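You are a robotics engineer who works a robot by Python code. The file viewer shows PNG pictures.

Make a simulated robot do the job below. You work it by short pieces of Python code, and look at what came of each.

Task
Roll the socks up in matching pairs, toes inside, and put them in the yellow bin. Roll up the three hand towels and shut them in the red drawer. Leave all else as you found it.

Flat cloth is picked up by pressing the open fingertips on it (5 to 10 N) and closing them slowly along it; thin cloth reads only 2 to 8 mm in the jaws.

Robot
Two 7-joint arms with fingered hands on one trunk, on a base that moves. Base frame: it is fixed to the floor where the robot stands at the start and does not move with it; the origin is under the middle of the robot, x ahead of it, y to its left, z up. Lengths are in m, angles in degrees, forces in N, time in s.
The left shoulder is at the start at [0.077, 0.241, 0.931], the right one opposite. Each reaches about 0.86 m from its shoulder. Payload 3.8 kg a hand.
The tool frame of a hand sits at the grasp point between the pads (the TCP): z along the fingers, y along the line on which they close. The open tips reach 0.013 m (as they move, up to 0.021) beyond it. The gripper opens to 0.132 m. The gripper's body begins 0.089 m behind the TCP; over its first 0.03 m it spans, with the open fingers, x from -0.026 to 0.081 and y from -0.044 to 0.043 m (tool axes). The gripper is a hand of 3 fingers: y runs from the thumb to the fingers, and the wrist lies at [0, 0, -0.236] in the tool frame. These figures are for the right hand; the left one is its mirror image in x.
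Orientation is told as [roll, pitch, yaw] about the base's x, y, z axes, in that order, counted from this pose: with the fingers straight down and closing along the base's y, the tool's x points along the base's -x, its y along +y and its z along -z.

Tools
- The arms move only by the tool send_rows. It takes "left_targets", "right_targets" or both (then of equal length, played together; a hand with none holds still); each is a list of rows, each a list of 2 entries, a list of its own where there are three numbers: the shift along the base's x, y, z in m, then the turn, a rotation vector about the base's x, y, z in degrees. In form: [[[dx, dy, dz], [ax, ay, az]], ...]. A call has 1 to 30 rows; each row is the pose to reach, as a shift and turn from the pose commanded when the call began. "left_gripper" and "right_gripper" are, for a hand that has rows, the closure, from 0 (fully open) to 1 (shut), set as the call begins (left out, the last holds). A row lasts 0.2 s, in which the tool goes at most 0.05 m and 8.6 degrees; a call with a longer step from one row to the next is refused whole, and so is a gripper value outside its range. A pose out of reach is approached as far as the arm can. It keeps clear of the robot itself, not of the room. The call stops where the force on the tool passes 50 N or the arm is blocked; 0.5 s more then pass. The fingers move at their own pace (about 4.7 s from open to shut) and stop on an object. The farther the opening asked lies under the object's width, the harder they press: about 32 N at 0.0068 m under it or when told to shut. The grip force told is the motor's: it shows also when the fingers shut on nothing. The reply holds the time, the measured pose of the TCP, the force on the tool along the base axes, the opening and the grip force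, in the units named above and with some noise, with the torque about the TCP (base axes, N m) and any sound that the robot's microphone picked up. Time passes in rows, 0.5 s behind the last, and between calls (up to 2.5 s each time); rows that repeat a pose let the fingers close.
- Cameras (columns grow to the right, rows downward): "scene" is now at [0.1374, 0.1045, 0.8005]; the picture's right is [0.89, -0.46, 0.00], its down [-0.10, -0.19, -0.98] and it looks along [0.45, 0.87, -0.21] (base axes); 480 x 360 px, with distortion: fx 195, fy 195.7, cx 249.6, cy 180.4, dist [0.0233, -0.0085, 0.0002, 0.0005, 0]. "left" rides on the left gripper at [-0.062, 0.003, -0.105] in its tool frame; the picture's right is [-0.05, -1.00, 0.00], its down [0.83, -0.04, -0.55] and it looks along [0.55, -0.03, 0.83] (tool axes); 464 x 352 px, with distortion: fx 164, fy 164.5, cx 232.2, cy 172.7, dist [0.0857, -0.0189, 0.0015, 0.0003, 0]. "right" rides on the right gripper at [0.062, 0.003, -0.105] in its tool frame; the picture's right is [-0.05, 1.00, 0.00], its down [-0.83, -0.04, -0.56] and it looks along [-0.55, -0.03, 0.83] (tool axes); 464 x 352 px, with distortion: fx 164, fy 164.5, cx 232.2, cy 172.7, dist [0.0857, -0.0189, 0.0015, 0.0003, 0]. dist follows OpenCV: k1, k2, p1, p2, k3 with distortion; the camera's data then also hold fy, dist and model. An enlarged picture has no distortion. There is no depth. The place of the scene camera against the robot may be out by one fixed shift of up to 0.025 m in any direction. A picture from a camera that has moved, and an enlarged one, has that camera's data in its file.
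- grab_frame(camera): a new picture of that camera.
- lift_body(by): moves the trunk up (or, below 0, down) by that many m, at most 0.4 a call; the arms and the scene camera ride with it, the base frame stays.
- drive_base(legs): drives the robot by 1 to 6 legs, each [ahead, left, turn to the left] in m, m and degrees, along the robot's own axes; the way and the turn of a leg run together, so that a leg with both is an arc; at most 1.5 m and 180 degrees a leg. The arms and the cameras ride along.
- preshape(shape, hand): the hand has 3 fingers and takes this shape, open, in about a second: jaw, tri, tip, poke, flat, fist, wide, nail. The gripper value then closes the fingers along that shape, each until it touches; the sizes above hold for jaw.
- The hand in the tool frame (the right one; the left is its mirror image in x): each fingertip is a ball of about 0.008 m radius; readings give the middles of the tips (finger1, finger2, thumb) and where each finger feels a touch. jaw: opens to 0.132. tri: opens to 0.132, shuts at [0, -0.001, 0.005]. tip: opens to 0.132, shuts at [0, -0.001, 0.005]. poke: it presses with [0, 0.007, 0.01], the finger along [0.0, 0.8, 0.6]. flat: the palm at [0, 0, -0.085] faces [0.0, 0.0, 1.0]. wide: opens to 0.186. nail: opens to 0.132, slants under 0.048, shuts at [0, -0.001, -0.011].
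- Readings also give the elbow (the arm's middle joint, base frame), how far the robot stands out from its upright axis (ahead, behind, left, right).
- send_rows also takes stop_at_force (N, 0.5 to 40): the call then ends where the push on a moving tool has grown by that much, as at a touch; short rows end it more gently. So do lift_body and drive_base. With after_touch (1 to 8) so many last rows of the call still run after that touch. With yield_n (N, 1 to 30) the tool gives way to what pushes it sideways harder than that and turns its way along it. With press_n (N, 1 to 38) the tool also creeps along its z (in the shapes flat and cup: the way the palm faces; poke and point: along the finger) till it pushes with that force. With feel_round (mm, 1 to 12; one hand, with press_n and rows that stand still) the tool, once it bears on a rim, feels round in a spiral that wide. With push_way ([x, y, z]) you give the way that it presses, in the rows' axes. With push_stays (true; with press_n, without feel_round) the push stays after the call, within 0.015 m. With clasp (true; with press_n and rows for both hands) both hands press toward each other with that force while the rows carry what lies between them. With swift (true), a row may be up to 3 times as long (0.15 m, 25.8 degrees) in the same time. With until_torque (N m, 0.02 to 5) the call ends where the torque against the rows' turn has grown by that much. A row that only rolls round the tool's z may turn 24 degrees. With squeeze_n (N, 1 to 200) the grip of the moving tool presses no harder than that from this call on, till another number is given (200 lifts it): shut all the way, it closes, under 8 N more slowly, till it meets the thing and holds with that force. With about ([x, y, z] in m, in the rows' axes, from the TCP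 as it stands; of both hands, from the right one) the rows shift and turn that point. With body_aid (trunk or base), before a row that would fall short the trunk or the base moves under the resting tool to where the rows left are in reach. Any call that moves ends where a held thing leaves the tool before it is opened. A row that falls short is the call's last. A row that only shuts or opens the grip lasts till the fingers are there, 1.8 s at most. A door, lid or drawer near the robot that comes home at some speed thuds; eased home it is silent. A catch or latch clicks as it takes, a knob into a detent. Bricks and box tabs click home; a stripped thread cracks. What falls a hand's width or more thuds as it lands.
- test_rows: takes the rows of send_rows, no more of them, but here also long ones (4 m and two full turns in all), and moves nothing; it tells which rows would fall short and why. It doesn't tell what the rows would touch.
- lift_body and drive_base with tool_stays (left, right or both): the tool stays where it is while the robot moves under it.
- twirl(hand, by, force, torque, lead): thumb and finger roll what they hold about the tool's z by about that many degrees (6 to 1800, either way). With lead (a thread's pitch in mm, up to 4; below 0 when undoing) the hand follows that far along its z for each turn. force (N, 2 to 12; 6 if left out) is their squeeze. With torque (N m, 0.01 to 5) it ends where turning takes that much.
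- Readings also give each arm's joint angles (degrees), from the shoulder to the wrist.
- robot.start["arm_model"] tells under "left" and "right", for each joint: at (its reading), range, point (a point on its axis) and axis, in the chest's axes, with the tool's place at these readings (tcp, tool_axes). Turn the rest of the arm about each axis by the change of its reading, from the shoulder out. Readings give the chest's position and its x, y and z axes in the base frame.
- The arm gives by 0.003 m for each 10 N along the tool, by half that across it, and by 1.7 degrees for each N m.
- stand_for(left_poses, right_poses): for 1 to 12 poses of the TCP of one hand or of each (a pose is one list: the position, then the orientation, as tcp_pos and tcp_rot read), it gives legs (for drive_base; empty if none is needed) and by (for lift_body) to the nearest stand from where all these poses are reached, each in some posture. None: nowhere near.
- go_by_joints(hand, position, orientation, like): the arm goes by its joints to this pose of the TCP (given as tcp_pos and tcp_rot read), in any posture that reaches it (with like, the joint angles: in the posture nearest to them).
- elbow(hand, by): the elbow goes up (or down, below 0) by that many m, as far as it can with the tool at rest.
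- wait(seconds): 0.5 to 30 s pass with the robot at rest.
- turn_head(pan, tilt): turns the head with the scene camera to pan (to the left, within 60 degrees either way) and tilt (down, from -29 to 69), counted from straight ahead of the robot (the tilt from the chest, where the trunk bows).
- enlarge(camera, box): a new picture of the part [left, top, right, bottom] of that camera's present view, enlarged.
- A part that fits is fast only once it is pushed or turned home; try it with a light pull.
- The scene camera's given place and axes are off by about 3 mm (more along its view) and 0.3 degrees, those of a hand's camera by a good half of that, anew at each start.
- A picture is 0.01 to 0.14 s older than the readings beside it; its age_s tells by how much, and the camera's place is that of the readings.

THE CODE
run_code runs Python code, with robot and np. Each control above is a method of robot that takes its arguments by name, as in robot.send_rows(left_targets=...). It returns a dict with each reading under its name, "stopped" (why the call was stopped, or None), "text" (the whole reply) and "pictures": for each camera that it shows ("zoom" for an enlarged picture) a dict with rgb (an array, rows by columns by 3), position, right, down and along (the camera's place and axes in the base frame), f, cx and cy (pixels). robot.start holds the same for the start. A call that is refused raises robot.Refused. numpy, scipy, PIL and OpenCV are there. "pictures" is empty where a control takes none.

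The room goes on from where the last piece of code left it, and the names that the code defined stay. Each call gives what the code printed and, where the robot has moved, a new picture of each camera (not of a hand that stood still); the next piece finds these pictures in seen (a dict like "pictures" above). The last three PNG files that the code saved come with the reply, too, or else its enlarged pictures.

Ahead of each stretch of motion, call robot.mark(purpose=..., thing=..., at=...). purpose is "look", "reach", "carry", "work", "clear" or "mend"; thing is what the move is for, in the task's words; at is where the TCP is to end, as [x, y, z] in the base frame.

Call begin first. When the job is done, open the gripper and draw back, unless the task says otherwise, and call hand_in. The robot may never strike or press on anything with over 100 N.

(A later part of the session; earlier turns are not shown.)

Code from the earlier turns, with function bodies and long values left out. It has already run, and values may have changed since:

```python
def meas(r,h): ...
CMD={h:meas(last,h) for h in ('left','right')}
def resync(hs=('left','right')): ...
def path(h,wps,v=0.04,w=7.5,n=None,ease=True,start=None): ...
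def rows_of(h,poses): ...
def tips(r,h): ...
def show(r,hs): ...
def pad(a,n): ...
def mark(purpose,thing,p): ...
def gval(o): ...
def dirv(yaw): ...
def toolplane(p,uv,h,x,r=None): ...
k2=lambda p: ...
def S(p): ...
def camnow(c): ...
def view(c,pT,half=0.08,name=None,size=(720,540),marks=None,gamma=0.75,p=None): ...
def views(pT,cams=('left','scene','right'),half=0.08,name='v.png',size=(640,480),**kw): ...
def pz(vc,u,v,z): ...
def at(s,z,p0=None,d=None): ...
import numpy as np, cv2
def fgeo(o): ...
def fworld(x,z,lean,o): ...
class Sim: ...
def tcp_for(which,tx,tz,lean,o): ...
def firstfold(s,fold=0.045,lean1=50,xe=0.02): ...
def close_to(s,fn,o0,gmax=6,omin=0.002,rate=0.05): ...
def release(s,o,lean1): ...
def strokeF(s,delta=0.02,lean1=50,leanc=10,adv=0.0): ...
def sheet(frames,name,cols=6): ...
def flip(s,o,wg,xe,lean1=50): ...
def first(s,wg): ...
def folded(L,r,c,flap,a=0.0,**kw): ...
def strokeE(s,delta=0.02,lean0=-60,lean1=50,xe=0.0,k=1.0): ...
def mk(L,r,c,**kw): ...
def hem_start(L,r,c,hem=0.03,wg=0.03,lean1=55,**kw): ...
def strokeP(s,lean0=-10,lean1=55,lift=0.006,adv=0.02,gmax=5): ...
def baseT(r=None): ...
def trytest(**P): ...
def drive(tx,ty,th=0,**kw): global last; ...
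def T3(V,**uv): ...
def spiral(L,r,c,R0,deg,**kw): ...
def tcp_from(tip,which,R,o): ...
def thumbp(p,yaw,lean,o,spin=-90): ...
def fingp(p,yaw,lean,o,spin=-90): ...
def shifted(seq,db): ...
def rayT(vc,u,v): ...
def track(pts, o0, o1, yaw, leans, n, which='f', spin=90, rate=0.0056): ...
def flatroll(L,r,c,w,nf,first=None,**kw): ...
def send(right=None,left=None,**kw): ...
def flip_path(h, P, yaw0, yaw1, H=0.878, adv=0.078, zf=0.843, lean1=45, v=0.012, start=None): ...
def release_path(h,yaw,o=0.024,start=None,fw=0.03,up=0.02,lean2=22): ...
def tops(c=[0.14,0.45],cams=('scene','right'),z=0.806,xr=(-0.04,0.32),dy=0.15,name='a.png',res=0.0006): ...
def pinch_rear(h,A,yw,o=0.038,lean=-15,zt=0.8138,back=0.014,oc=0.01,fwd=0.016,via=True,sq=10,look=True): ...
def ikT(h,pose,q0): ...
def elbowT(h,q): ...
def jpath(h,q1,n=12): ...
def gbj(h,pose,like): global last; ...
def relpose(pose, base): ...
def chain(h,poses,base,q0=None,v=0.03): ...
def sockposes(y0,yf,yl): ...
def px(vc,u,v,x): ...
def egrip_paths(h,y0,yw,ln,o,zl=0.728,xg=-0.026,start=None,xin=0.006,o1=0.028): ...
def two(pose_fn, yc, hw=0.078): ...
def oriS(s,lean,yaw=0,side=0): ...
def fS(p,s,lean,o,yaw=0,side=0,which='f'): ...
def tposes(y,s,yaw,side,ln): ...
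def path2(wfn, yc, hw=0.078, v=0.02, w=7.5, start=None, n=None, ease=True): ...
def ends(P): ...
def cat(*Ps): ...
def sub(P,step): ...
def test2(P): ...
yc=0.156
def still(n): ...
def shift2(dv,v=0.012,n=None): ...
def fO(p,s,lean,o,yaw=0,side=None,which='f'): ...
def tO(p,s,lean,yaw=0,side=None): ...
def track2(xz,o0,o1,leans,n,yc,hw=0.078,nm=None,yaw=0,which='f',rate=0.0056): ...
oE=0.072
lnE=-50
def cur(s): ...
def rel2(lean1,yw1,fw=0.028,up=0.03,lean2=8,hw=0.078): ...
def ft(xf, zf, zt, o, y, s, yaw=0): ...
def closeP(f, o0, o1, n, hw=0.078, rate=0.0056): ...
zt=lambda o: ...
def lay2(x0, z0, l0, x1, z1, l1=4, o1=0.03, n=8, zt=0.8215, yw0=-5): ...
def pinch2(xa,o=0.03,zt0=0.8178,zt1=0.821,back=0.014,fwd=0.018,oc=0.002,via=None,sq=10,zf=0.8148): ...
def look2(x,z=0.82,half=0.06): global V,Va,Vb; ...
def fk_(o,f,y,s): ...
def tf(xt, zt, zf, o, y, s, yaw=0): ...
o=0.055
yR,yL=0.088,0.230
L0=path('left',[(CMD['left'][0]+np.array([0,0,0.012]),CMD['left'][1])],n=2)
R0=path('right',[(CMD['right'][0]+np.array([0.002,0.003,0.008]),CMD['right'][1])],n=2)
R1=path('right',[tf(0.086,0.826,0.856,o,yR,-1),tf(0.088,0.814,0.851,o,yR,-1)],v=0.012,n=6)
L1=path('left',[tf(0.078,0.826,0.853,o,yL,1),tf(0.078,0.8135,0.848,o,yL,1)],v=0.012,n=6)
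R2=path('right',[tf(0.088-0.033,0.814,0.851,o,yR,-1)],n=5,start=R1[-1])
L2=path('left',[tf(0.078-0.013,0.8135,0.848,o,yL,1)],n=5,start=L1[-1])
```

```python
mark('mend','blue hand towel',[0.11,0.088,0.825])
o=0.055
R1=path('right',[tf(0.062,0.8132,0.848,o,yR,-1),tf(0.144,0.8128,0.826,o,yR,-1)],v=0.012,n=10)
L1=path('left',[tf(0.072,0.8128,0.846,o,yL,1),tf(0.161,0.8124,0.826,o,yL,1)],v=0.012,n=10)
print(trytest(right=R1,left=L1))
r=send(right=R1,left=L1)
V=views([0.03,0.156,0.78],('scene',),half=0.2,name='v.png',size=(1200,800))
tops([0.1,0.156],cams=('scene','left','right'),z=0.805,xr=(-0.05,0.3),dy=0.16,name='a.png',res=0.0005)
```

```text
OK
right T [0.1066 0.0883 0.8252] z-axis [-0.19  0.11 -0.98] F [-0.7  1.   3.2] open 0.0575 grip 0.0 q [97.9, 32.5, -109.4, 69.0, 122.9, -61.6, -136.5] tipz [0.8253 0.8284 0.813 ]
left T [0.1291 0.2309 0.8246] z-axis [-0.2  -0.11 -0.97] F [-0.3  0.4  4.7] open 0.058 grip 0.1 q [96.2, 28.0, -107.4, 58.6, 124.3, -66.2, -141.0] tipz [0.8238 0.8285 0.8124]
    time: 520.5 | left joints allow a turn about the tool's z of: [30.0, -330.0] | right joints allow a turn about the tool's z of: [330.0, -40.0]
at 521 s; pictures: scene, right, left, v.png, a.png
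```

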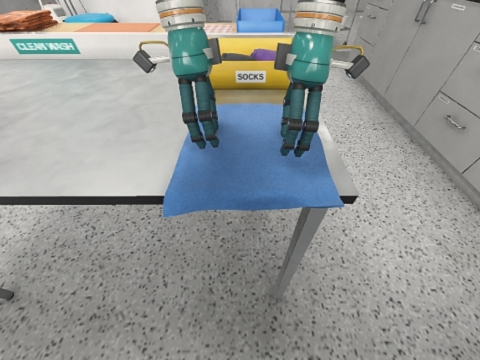

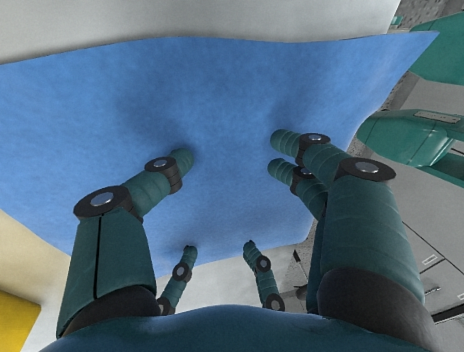

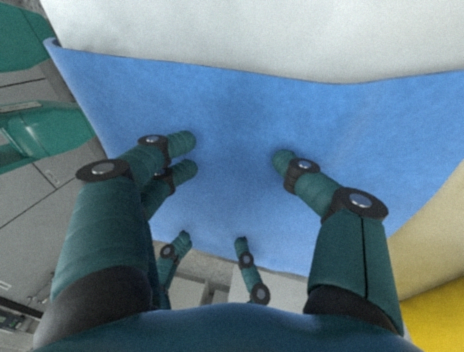

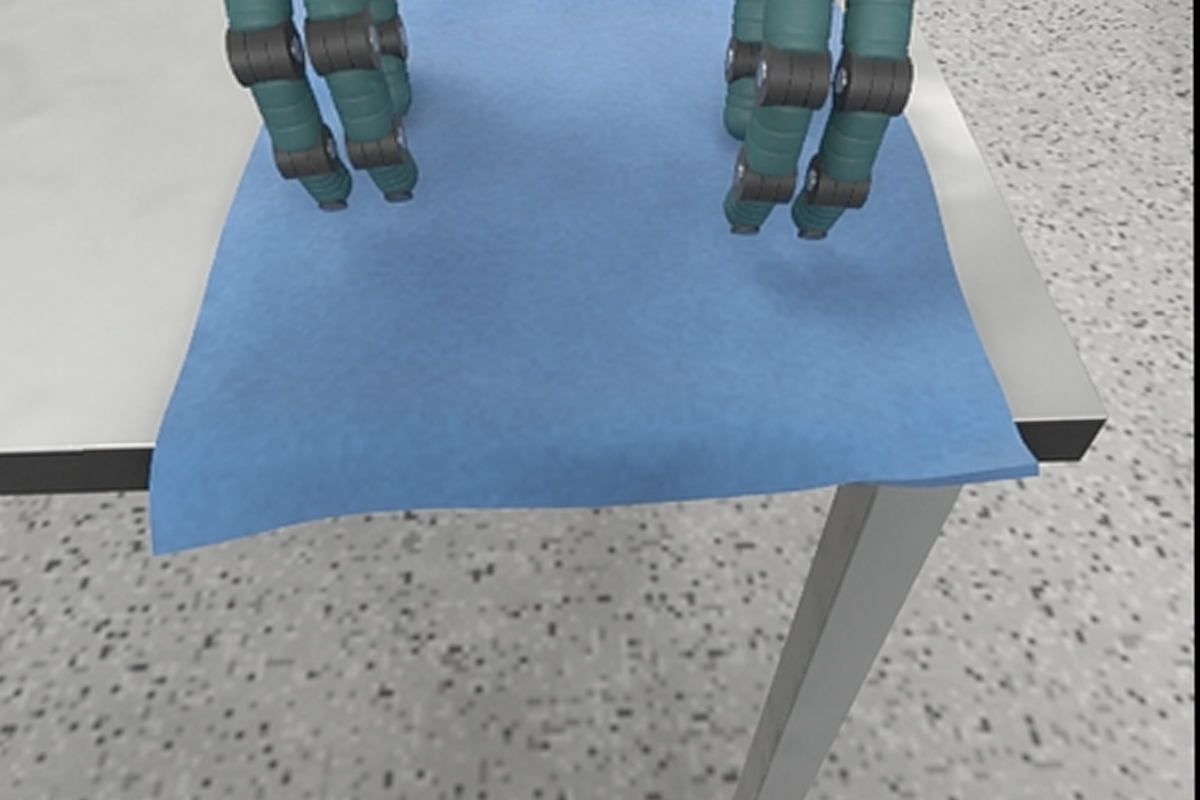

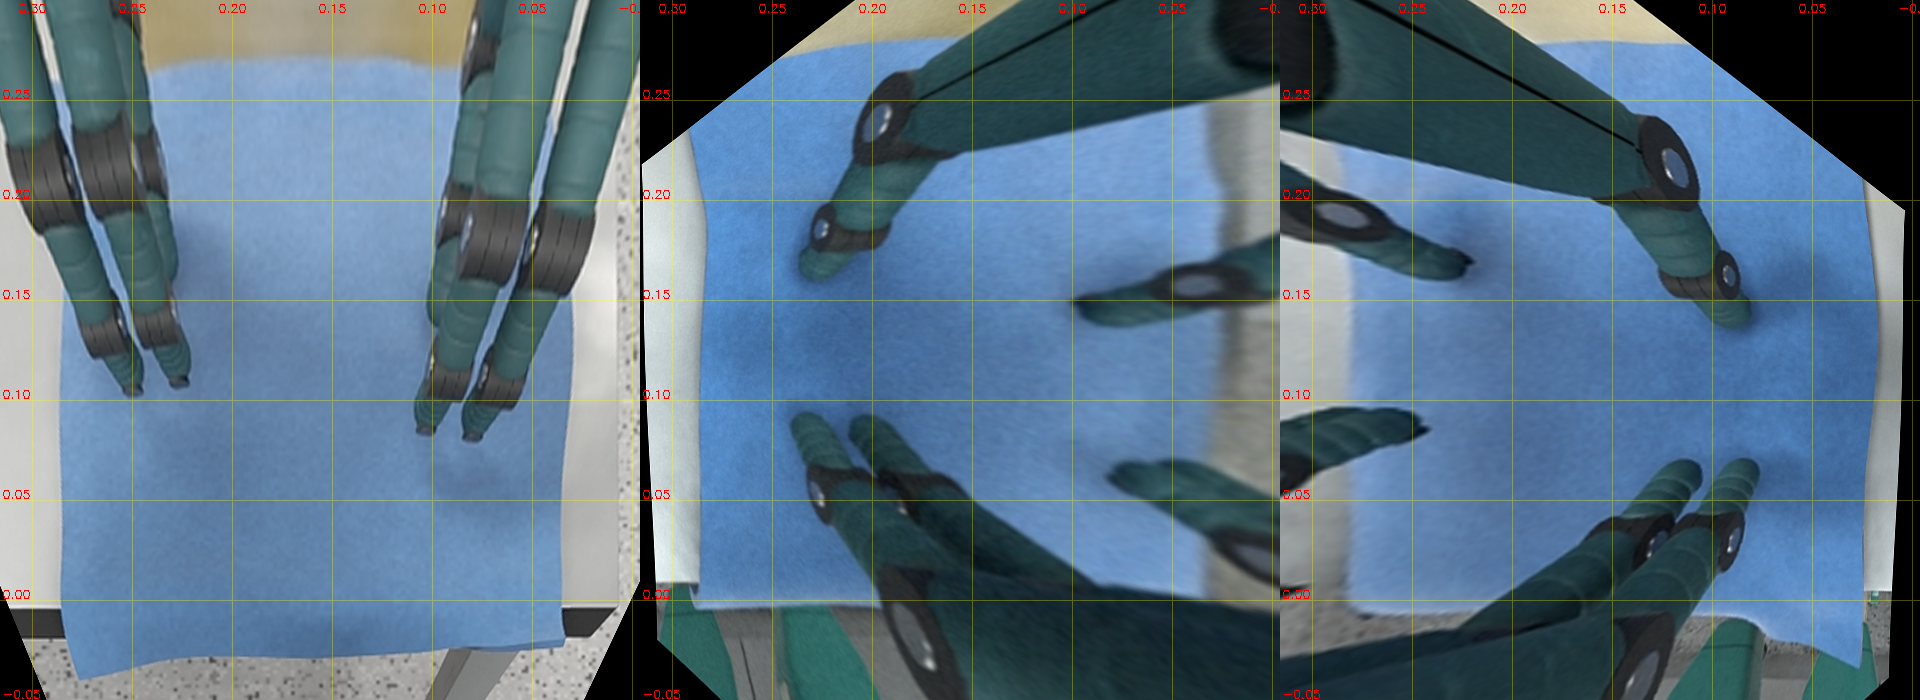

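```python
import linecache
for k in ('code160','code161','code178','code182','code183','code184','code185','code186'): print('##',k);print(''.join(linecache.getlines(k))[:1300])
VL=views([-0.012,0.28,0.78],('scene','left'),half=0.06,name='a.png',size=(800,600))
VR=views([-0.02,0.035,0.785],('scene','right'),half=0.06,name='b.png',size=(800,600))
```

```text
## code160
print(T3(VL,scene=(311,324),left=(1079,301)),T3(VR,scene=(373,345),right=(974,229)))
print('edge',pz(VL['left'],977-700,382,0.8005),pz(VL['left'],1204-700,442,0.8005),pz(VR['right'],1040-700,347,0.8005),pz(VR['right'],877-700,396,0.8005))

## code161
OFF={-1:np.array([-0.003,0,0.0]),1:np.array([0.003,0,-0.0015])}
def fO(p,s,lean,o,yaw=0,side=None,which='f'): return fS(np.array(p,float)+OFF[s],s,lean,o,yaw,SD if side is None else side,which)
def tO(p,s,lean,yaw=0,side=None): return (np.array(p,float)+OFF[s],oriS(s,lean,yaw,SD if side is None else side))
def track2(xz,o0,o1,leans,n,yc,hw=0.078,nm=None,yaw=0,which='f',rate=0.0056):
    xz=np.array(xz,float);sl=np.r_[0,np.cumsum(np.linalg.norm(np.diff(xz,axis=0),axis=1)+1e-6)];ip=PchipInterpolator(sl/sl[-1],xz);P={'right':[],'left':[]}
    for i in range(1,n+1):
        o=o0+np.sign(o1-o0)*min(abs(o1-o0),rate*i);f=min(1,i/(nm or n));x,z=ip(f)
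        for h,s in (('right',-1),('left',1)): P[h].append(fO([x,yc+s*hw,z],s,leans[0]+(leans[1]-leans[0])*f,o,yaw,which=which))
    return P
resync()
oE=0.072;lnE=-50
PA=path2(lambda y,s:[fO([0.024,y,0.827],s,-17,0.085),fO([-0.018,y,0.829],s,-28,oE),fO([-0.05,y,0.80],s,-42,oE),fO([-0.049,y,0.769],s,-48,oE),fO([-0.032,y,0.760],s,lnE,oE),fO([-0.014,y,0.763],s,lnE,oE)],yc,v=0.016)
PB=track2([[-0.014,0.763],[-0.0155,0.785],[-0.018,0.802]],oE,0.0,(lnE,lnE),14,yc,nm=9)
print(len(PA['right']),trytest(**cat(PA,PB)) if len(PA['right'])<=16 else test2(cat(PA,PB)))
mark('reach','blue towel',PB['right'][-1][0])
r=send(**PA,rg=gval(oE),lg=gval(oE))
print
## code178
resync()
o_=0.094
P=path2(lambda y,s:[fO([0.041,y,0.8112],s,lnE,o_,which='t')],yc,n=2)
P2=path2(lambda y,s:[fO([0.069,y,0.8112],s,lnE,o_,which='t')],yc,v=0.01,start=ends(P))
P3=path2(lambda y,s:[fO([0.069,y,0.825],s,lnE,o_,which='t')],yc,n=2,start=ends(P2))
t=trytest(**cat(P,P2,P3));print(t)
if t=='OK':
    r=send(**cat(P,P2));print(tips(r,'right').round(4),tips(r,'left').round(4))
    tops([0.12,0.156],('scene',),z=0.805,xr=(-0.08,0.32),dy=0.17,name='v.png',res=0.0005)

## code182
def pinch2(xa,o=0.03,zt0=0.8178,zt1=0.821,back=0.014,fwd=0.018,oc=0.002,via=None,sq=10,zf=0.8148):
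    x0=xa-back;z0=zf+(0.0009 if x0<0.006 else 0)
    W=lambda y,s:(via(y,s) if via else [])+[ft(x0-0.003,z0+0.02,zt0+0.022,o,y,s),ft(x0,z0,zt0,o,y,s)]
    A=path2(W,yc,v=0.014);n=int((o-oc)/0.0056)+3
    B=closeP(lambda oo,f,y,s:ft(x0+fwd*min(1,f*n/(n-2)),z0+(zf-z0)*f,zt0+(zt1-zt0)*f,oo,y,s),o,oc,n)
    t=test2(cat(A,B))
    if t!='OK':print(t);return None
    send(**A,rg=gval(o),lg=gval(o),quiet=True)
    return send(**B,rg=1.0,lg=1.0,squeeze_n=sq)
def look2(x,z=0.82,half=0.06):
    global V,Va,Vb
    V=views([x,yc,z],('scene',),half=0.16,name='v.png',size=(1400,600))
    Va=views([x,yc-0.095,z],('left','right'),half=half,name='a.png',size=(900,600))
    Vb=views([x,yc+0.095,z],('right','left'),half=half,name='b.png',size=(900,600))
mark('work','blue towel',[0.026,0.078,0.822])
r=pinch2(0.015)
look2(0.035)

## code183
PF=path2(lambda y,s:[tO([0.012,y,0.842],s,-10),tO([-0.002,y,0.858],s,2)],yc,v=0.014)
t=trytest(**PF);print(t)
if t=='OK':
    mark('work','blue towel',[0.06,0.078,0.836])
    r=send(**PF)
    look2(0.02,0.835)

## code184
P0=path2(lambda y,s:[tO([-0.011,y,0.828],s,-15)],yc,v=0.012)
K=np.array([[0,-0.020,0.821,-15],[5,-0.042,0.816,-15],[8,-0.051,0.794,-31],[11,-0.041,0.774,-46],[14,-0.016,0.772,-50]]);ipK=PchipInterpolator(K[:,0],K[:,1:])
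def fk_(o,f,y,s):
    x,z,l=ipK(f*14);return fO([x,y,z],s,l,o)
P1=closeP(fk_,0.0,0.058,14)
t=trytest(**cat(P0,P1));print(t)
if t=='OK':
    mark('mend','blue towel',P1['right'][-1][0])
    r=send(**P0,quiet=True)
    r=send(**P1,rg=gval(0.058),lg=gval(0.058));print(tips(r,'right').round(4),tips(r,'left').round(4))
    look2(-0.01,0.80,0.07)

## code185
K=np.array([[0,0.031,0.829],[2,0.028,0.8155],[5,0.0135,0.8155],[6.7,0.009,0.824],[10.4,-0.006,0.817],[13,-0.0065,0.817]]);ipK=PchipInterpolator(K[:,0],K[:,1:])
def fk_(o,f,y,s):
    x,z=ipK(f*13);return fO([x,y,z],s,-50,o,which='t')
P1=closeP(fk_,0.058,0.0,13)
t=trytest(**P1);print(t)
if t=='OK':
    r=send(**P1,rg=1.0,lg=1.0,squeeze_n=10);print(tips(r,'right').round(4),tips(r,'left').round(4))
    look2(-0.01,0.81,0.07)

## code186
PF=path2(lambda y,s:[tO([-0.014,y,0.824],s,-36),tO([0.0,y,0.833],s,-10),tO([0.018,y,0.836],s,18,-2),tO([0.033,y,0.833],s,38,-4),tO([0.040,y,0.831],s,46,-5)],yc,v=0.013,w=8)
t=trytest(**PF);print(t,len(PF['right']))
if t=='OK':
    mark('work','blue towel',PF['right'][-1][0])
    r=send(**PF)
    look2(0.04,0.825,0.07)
at 521 s; pictures: a.png, b.png
```

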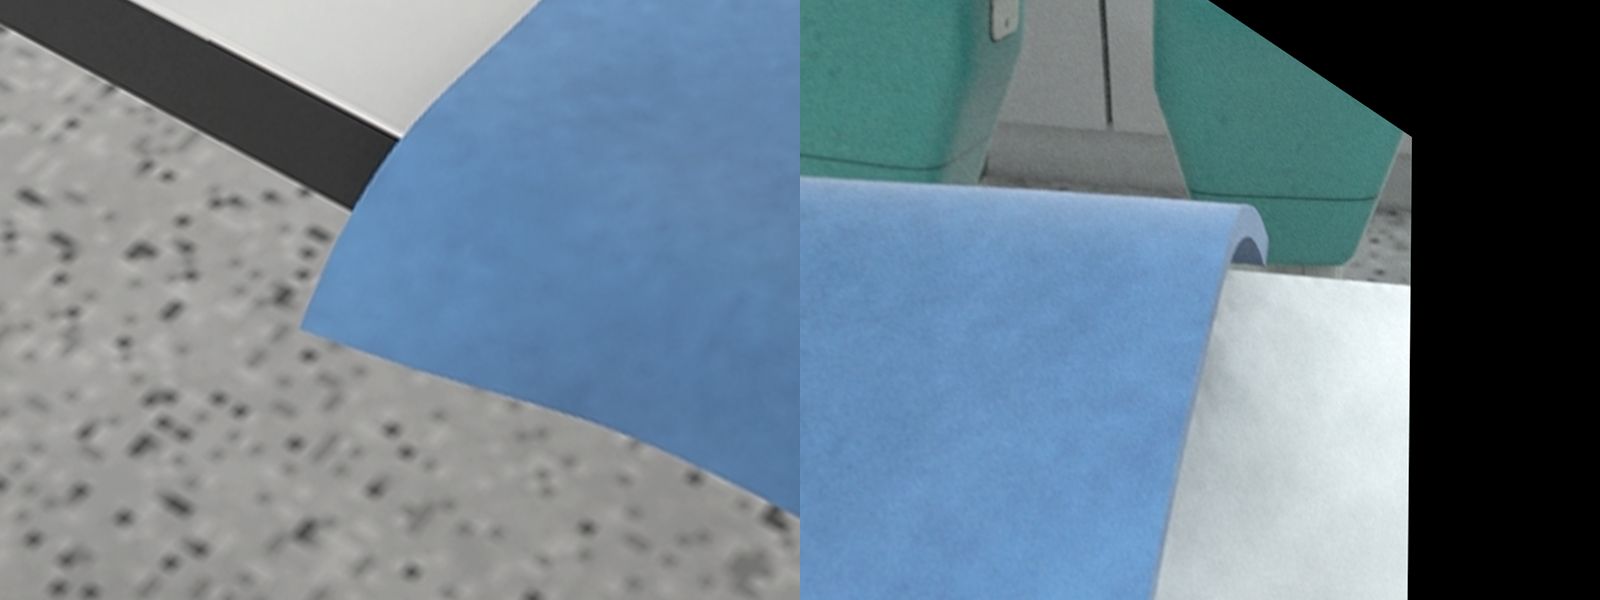

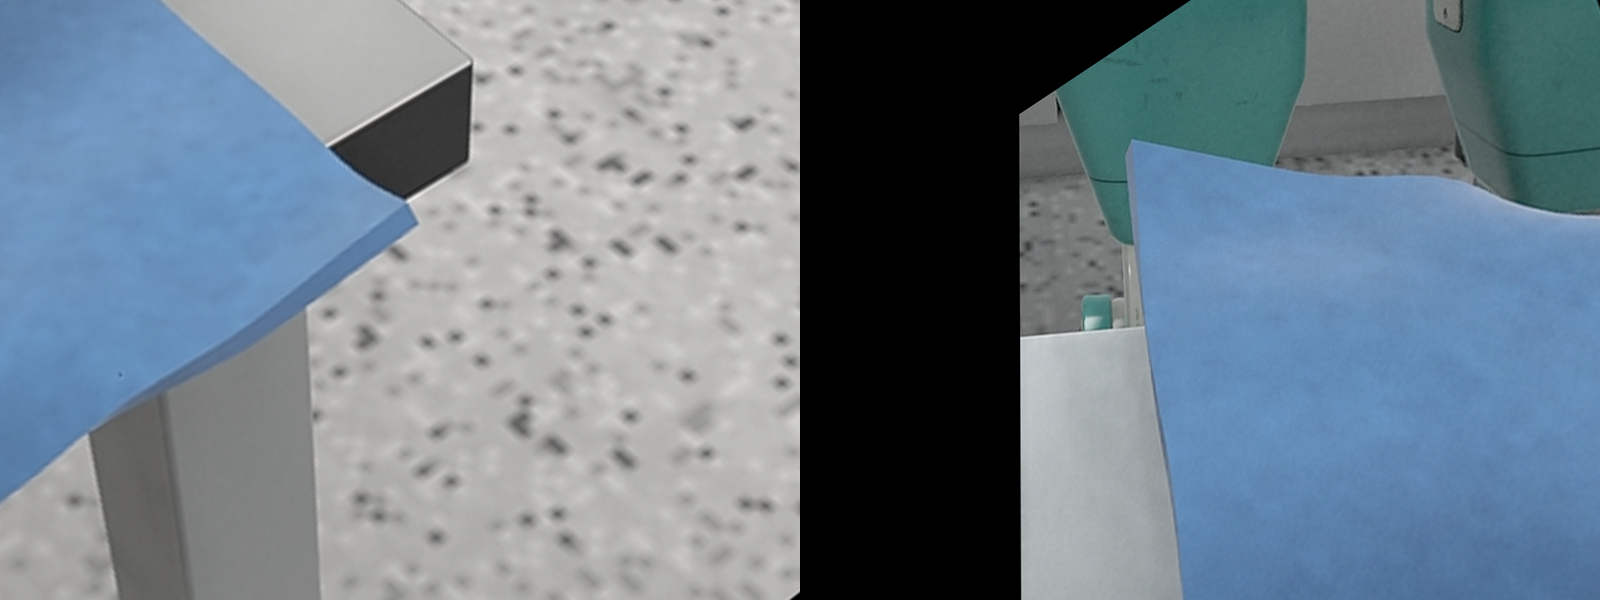

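```python
a=pz(VL['scene'],303,328,0.8);b=pz(VL['scene'],303,328,0.7)
for yy in (0.284,0.287,0.29): print(a+(b-a)*(yy-a[1])/(b[1]-a[1]))
print(T3(VR,scene=(408,202),right=(1132,141)))
U=shift2([0,0,0.012],n=2)
PA=path2(lambda y,s:[fO([0.04,y,0.84],s,-8,oE),fO([-0.018,y,0.834],s,-27,oE),fO([-0.052,y,0.80],s,-42,oE),fO([-0.049,y,0.767],s,-48,oE),fO([-0.032,y,0.758],s,lnE,oE),fO([-0.0125,y,0.760],s,lnE,oE)],yc,v=0.02,start=ends(U))
print(test2(cat(U,PA)),len(PA['right']))
mark('reach','blue hand towel',[-0.012,0.078,0.81])
r=send(**U,quiet=True)
r=send(**PA,rg=gval(oE),lg=gval(oE))
look2(-0.01,0.785,0.07)
```

```text
[-0.03033696  0.284       0.78913043]
[-0.02670257  0.287       0.78320158]
[-0.02306818  0.29        0.77727273]
(array([-0.0235,  0.0306,  0.8101]), [0.005, 0.005])
OK 13
right T [0.0089 0.0784 0.7975] z-axis [ 0.77  0.11 -0.63] F [-0.7  0.2  0.1] open 0.0722 grip 0.2 q [92.4, 28.5, -129.3, 126.4, 7.0, -86.5, -32.3] tipz [0.7592 0.7614 0.8294]
left T [0.0152 0.2347 0.7962] z-axis [ 0.76 -0.11 -0.64] F [ 0.7 -0.1 -0.4] open 0.0711 grip 0.0 q [95.4, 24.5, -130.0, 124.0, 11.1, -84.6, -29.5] tipz [0.7583 0.7607 0.8277]
    time: 525.1 | left joints allow a turn about the tool's z of: [170.0, -330.0] | right joints allow a turn about the tool's z of: [330.0, -160.0]
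at 525 s; pictures: scene, right, left, v.png, a.png, b.png
```

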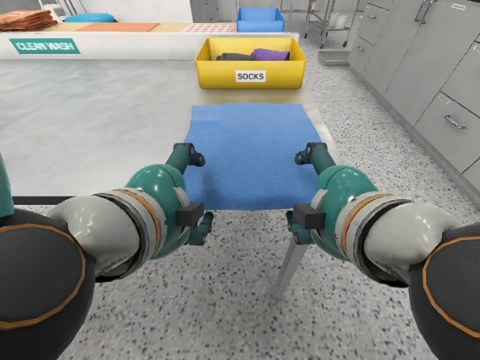

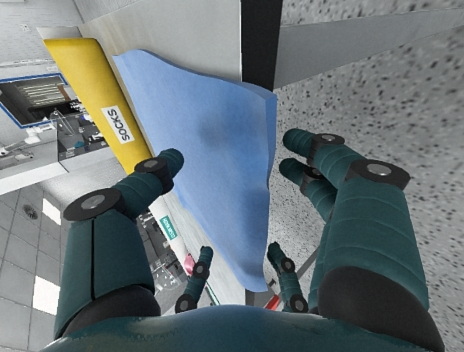

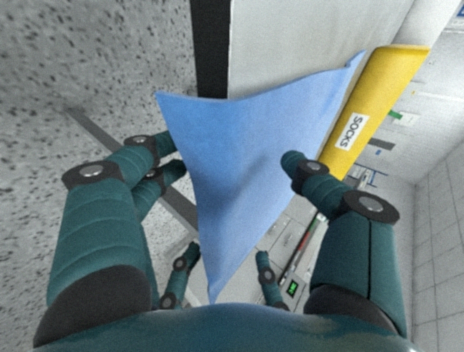

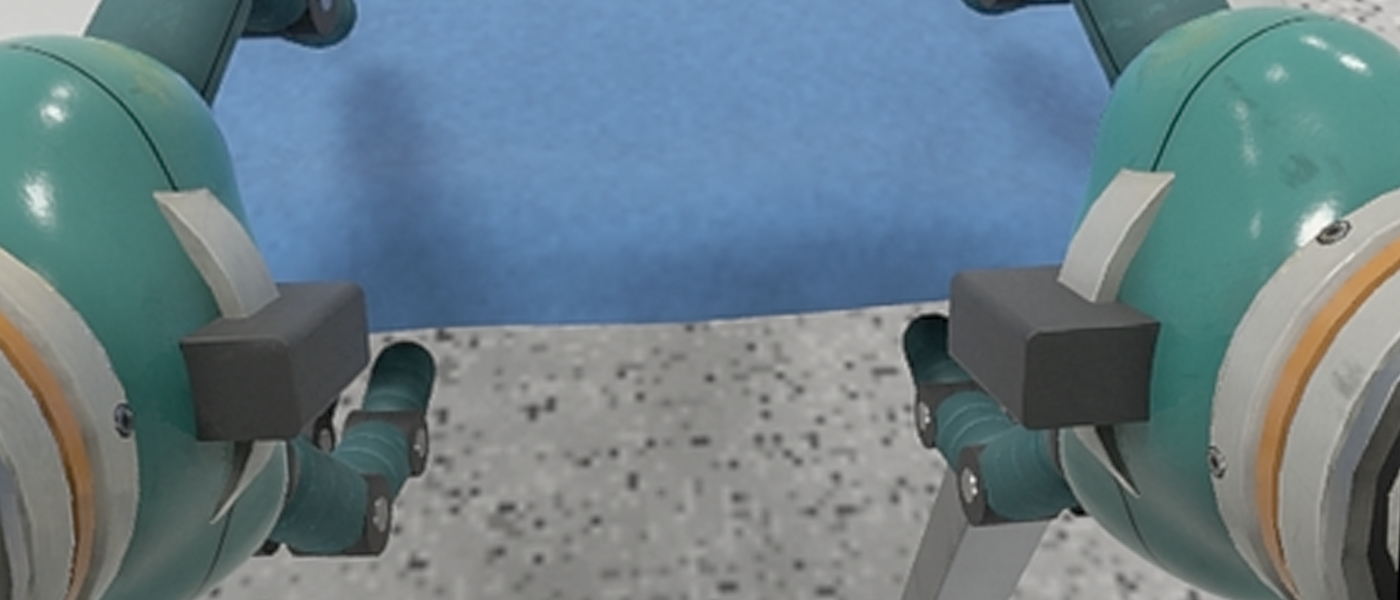

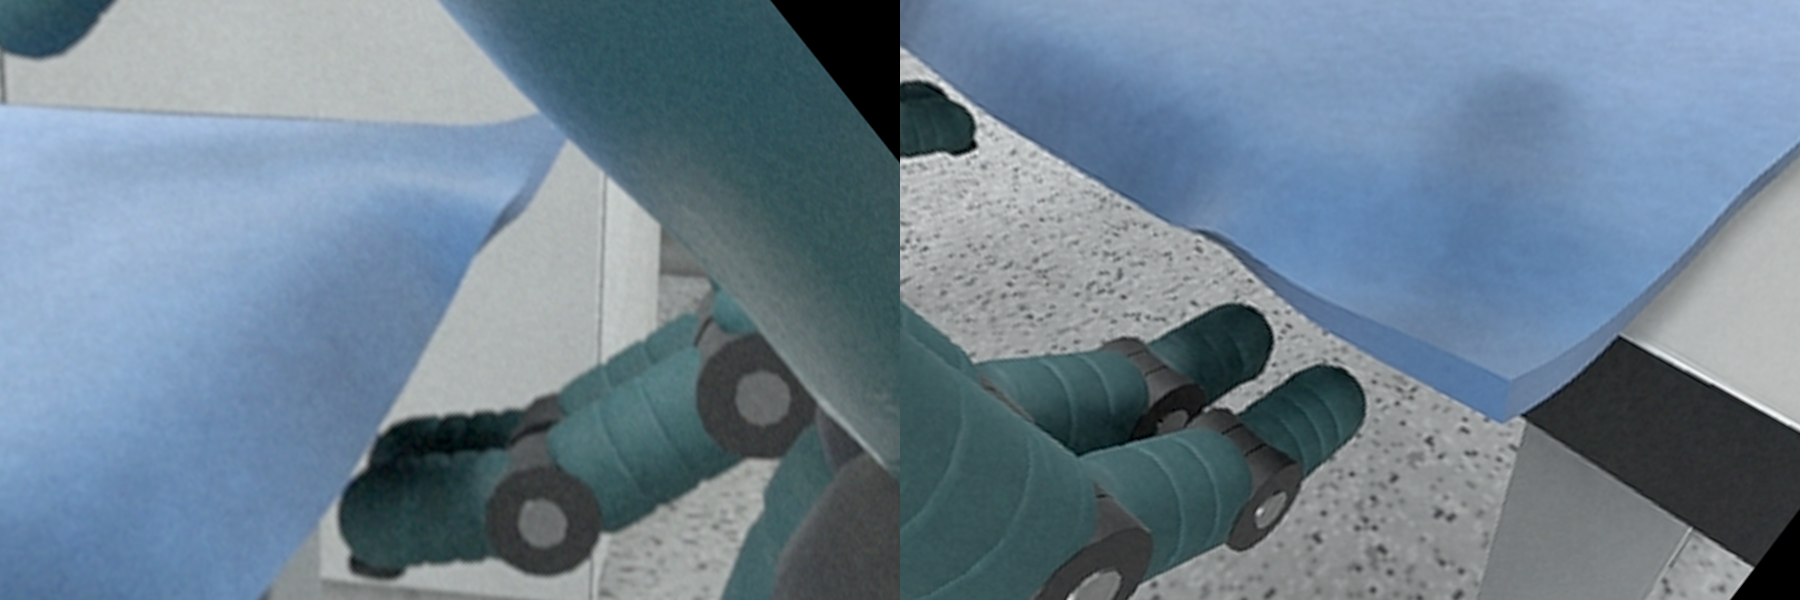

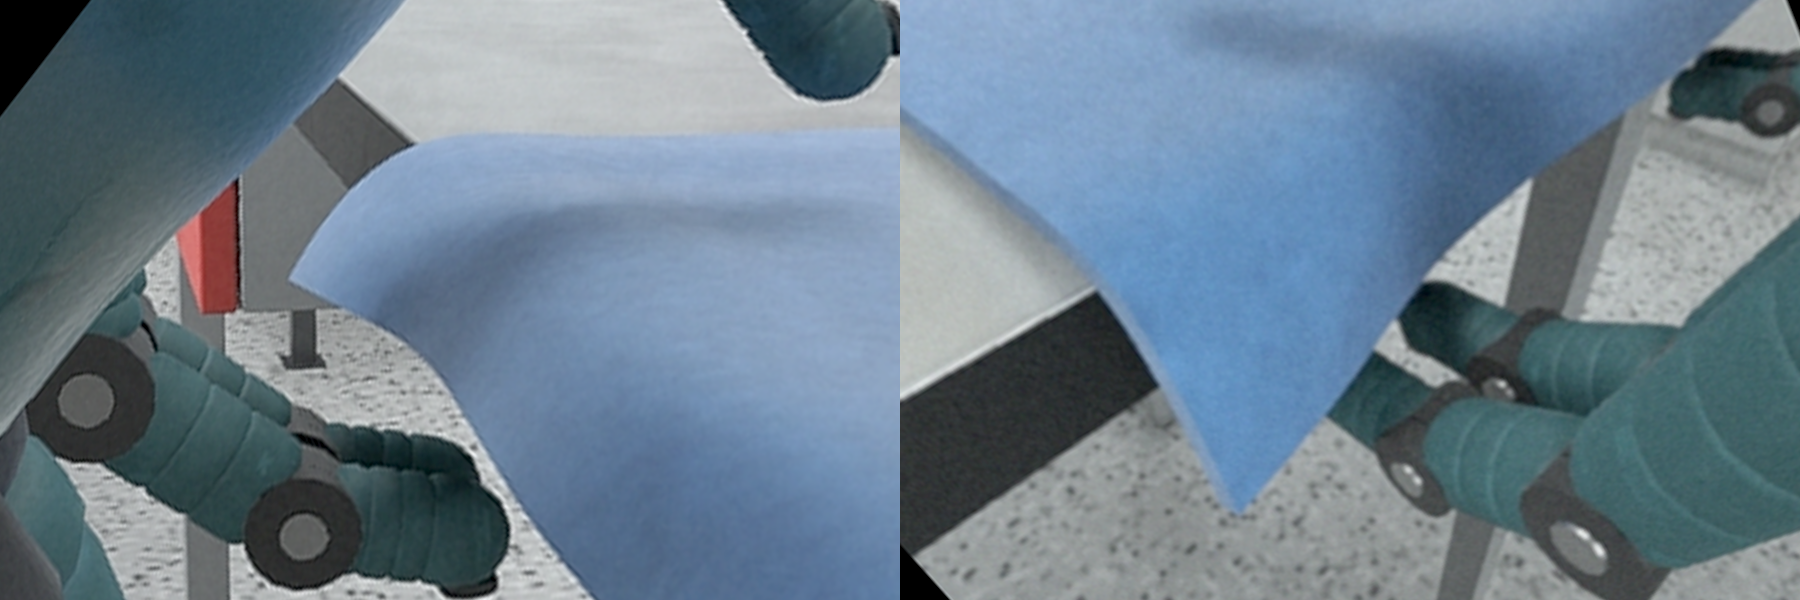

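```python
PB=track2([[-0.0125,0.760],[-0.0135,0.785],[-0.0158,0.803]],oE,0.0,(lnE,lnE),14,yc,nm=9)
r=send(**PB,rg=1.0,lg=1.0,squeeze_n=8)
look2(-0.01,0.81,0.06)
```

```text
right T [-0.0174  0.0782  0.8129] z-axis [ 0.77  0.11 -0.63] F [-0.5  0.5  0.2] open 0.0 grip 8.2 q [92.6, 27.5, -129.2, 131.8, 7.9, -92.3, -31.1] tipz [0.8023 0.8053 0.8171]
left T [-0.0121  0.2352  0.8116] z-axis [ 0.76 -0.11 -0.64] F [ 0.6 -0.6  0.1] open 0.0 grip 7.8 q [95.4, 23.9, -129.1, 129.6, 12.0, -90.4, -28.7] tipz [0.8022 0.8038 0.815 ]
    time: 528.4 | left joints allow a turn about the tool's z of: [170.0, -330.0] | right joints allow a turn about the tool's z of: [330.0, -170.0]
at 529 s; pictures: scene, right, left, v.png, a.png, b.png
```

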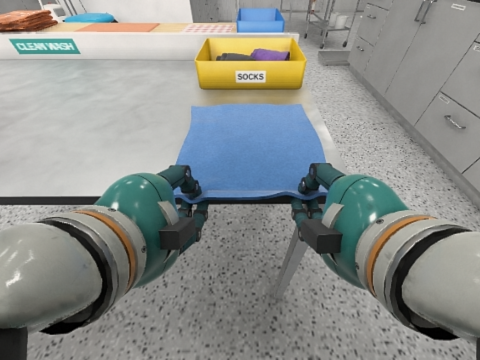

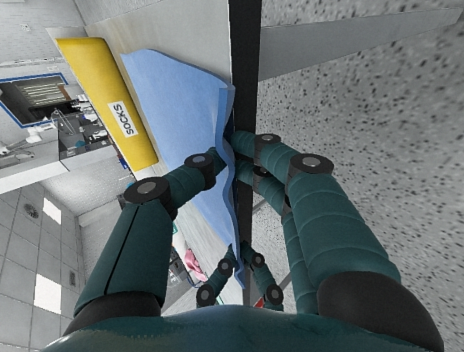

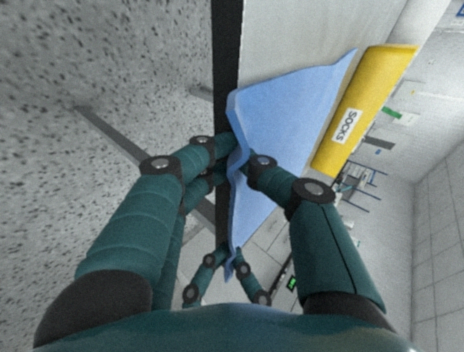

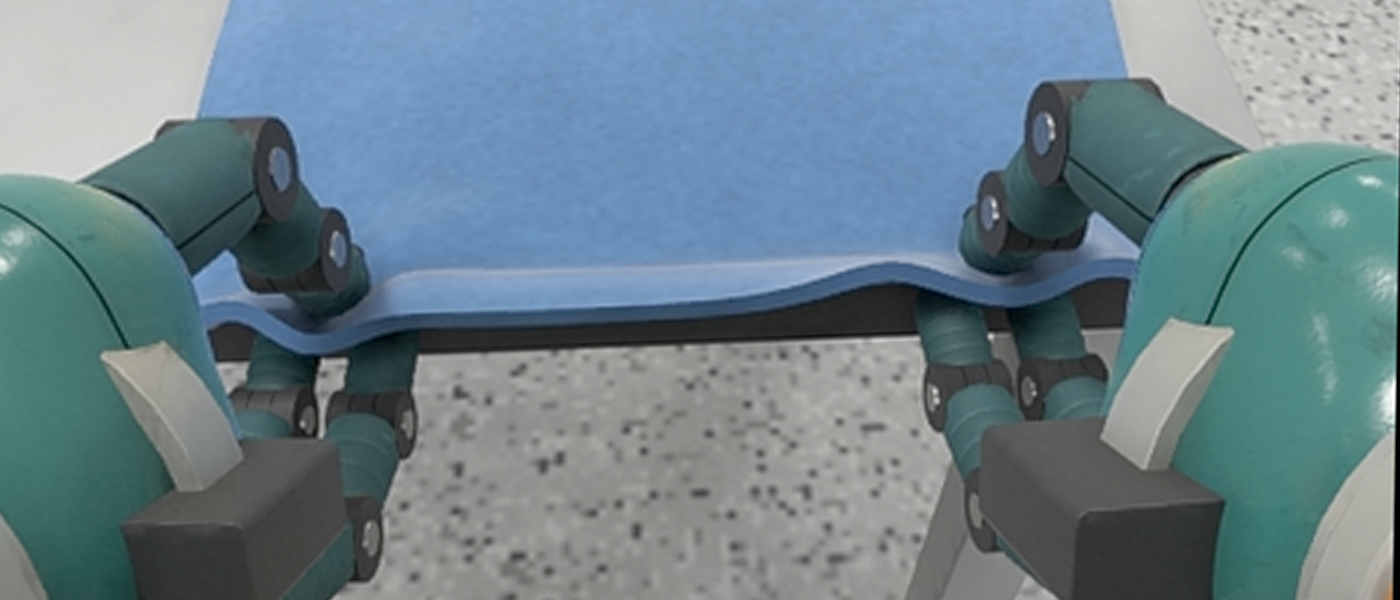

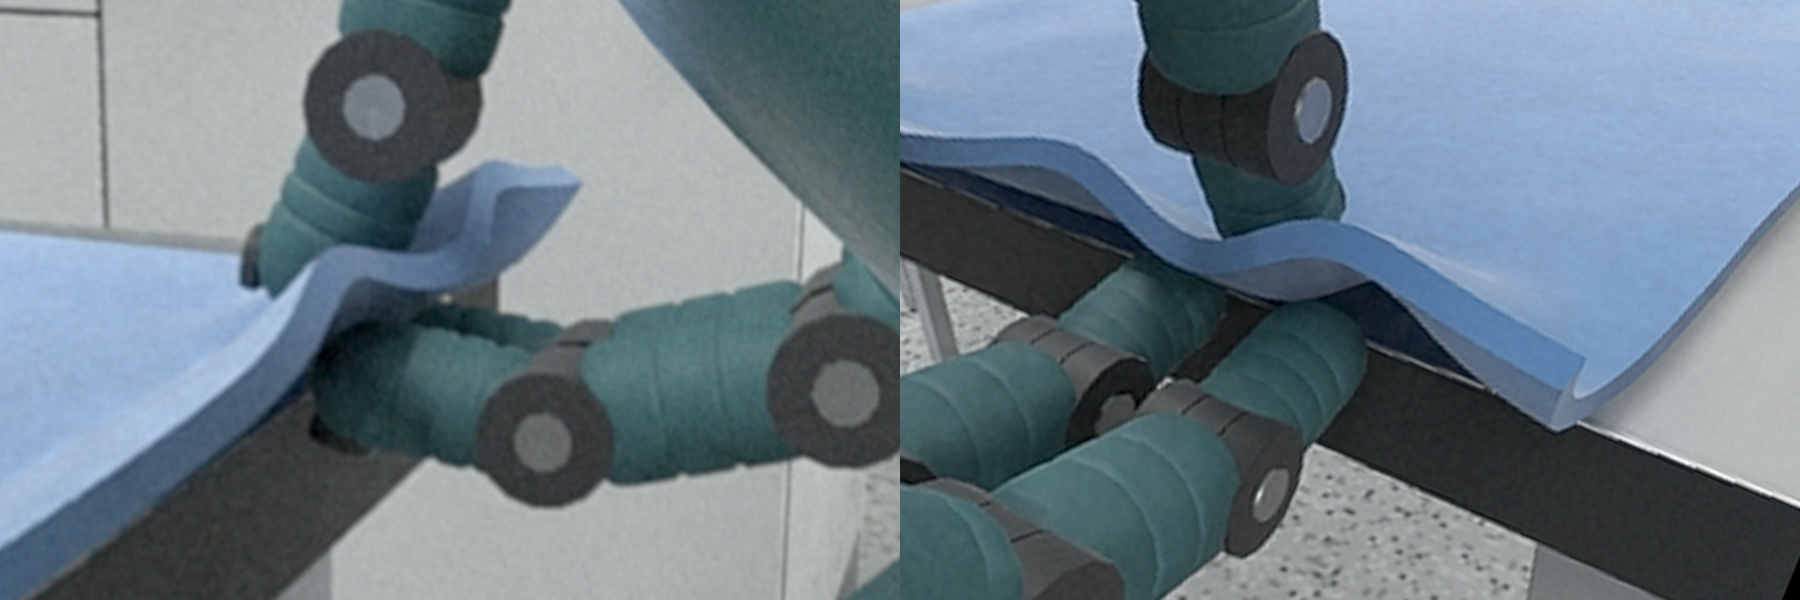

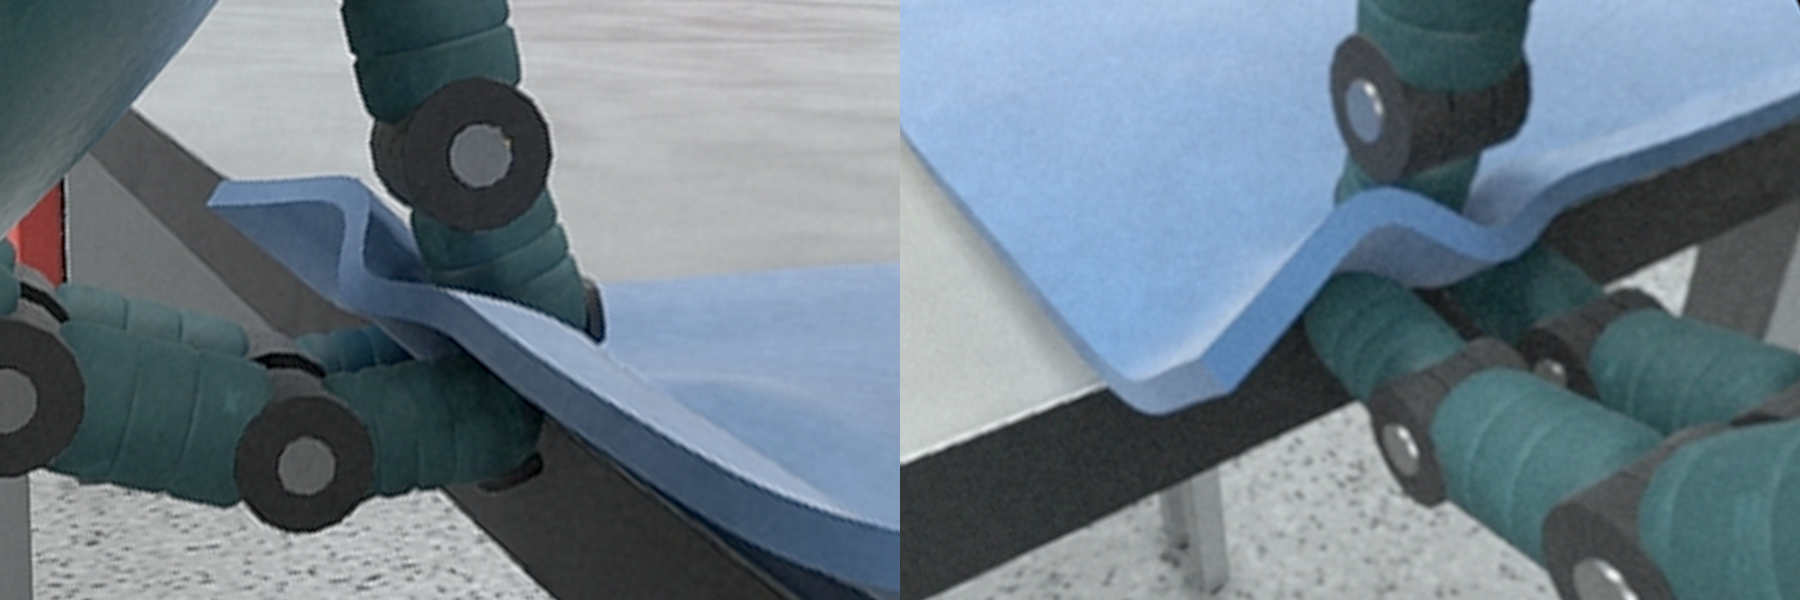

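```python
PF=path2(lambda y,s:[tO([-0.006,y,0.826],s,-38),tO([0.008,y,0.838],s,-10),tO([0.024,y,0.841],s,18,-2),tO([0.038,y,0.836],s,38,-4),tO([0.045,y,0.831],s,45,-5)],yc,v=0.013,w=8)
t=trytest(**PF);print(t,len(PF['right']))
if t=='OK':
    mark('work','blue hand towel',PF['right'][-1][0])
    r=send(**PF)
    look2(0.04,0.82,0.06)
```

```text
OK 13
right T [0.0414 0.079  0.8314] z-axis [-0.69  0.17 -0.71] F [-1.1  1.3  0.7] open 0.0 grip 8.0 q [86.9, 21.7, -103.9, 38.6, 140.4, -97.2, -146.8] tipz [0.8302 0.8319 0.8216]
left T [0.0469 0.2343 0.83  ] z-axis [-0.69 -0.17 -0.7 ] F [ 0.1 -0.3 -0.3] open 0.0 grip 8.3 q [86.8, 16.3, -106.0, 30.0, 142.7, -100.0, -149.0] tipz [0.8271 0.8307 0.8216]
    time: 532.0 | left joints allow a turn about the tool's z of: [20.0, -320.0] | right joints allow a turn about the tool's z of: [320.0, -30.0]
at 533 s; pictures: scene, right, left, v.png, a.png, b.png
```

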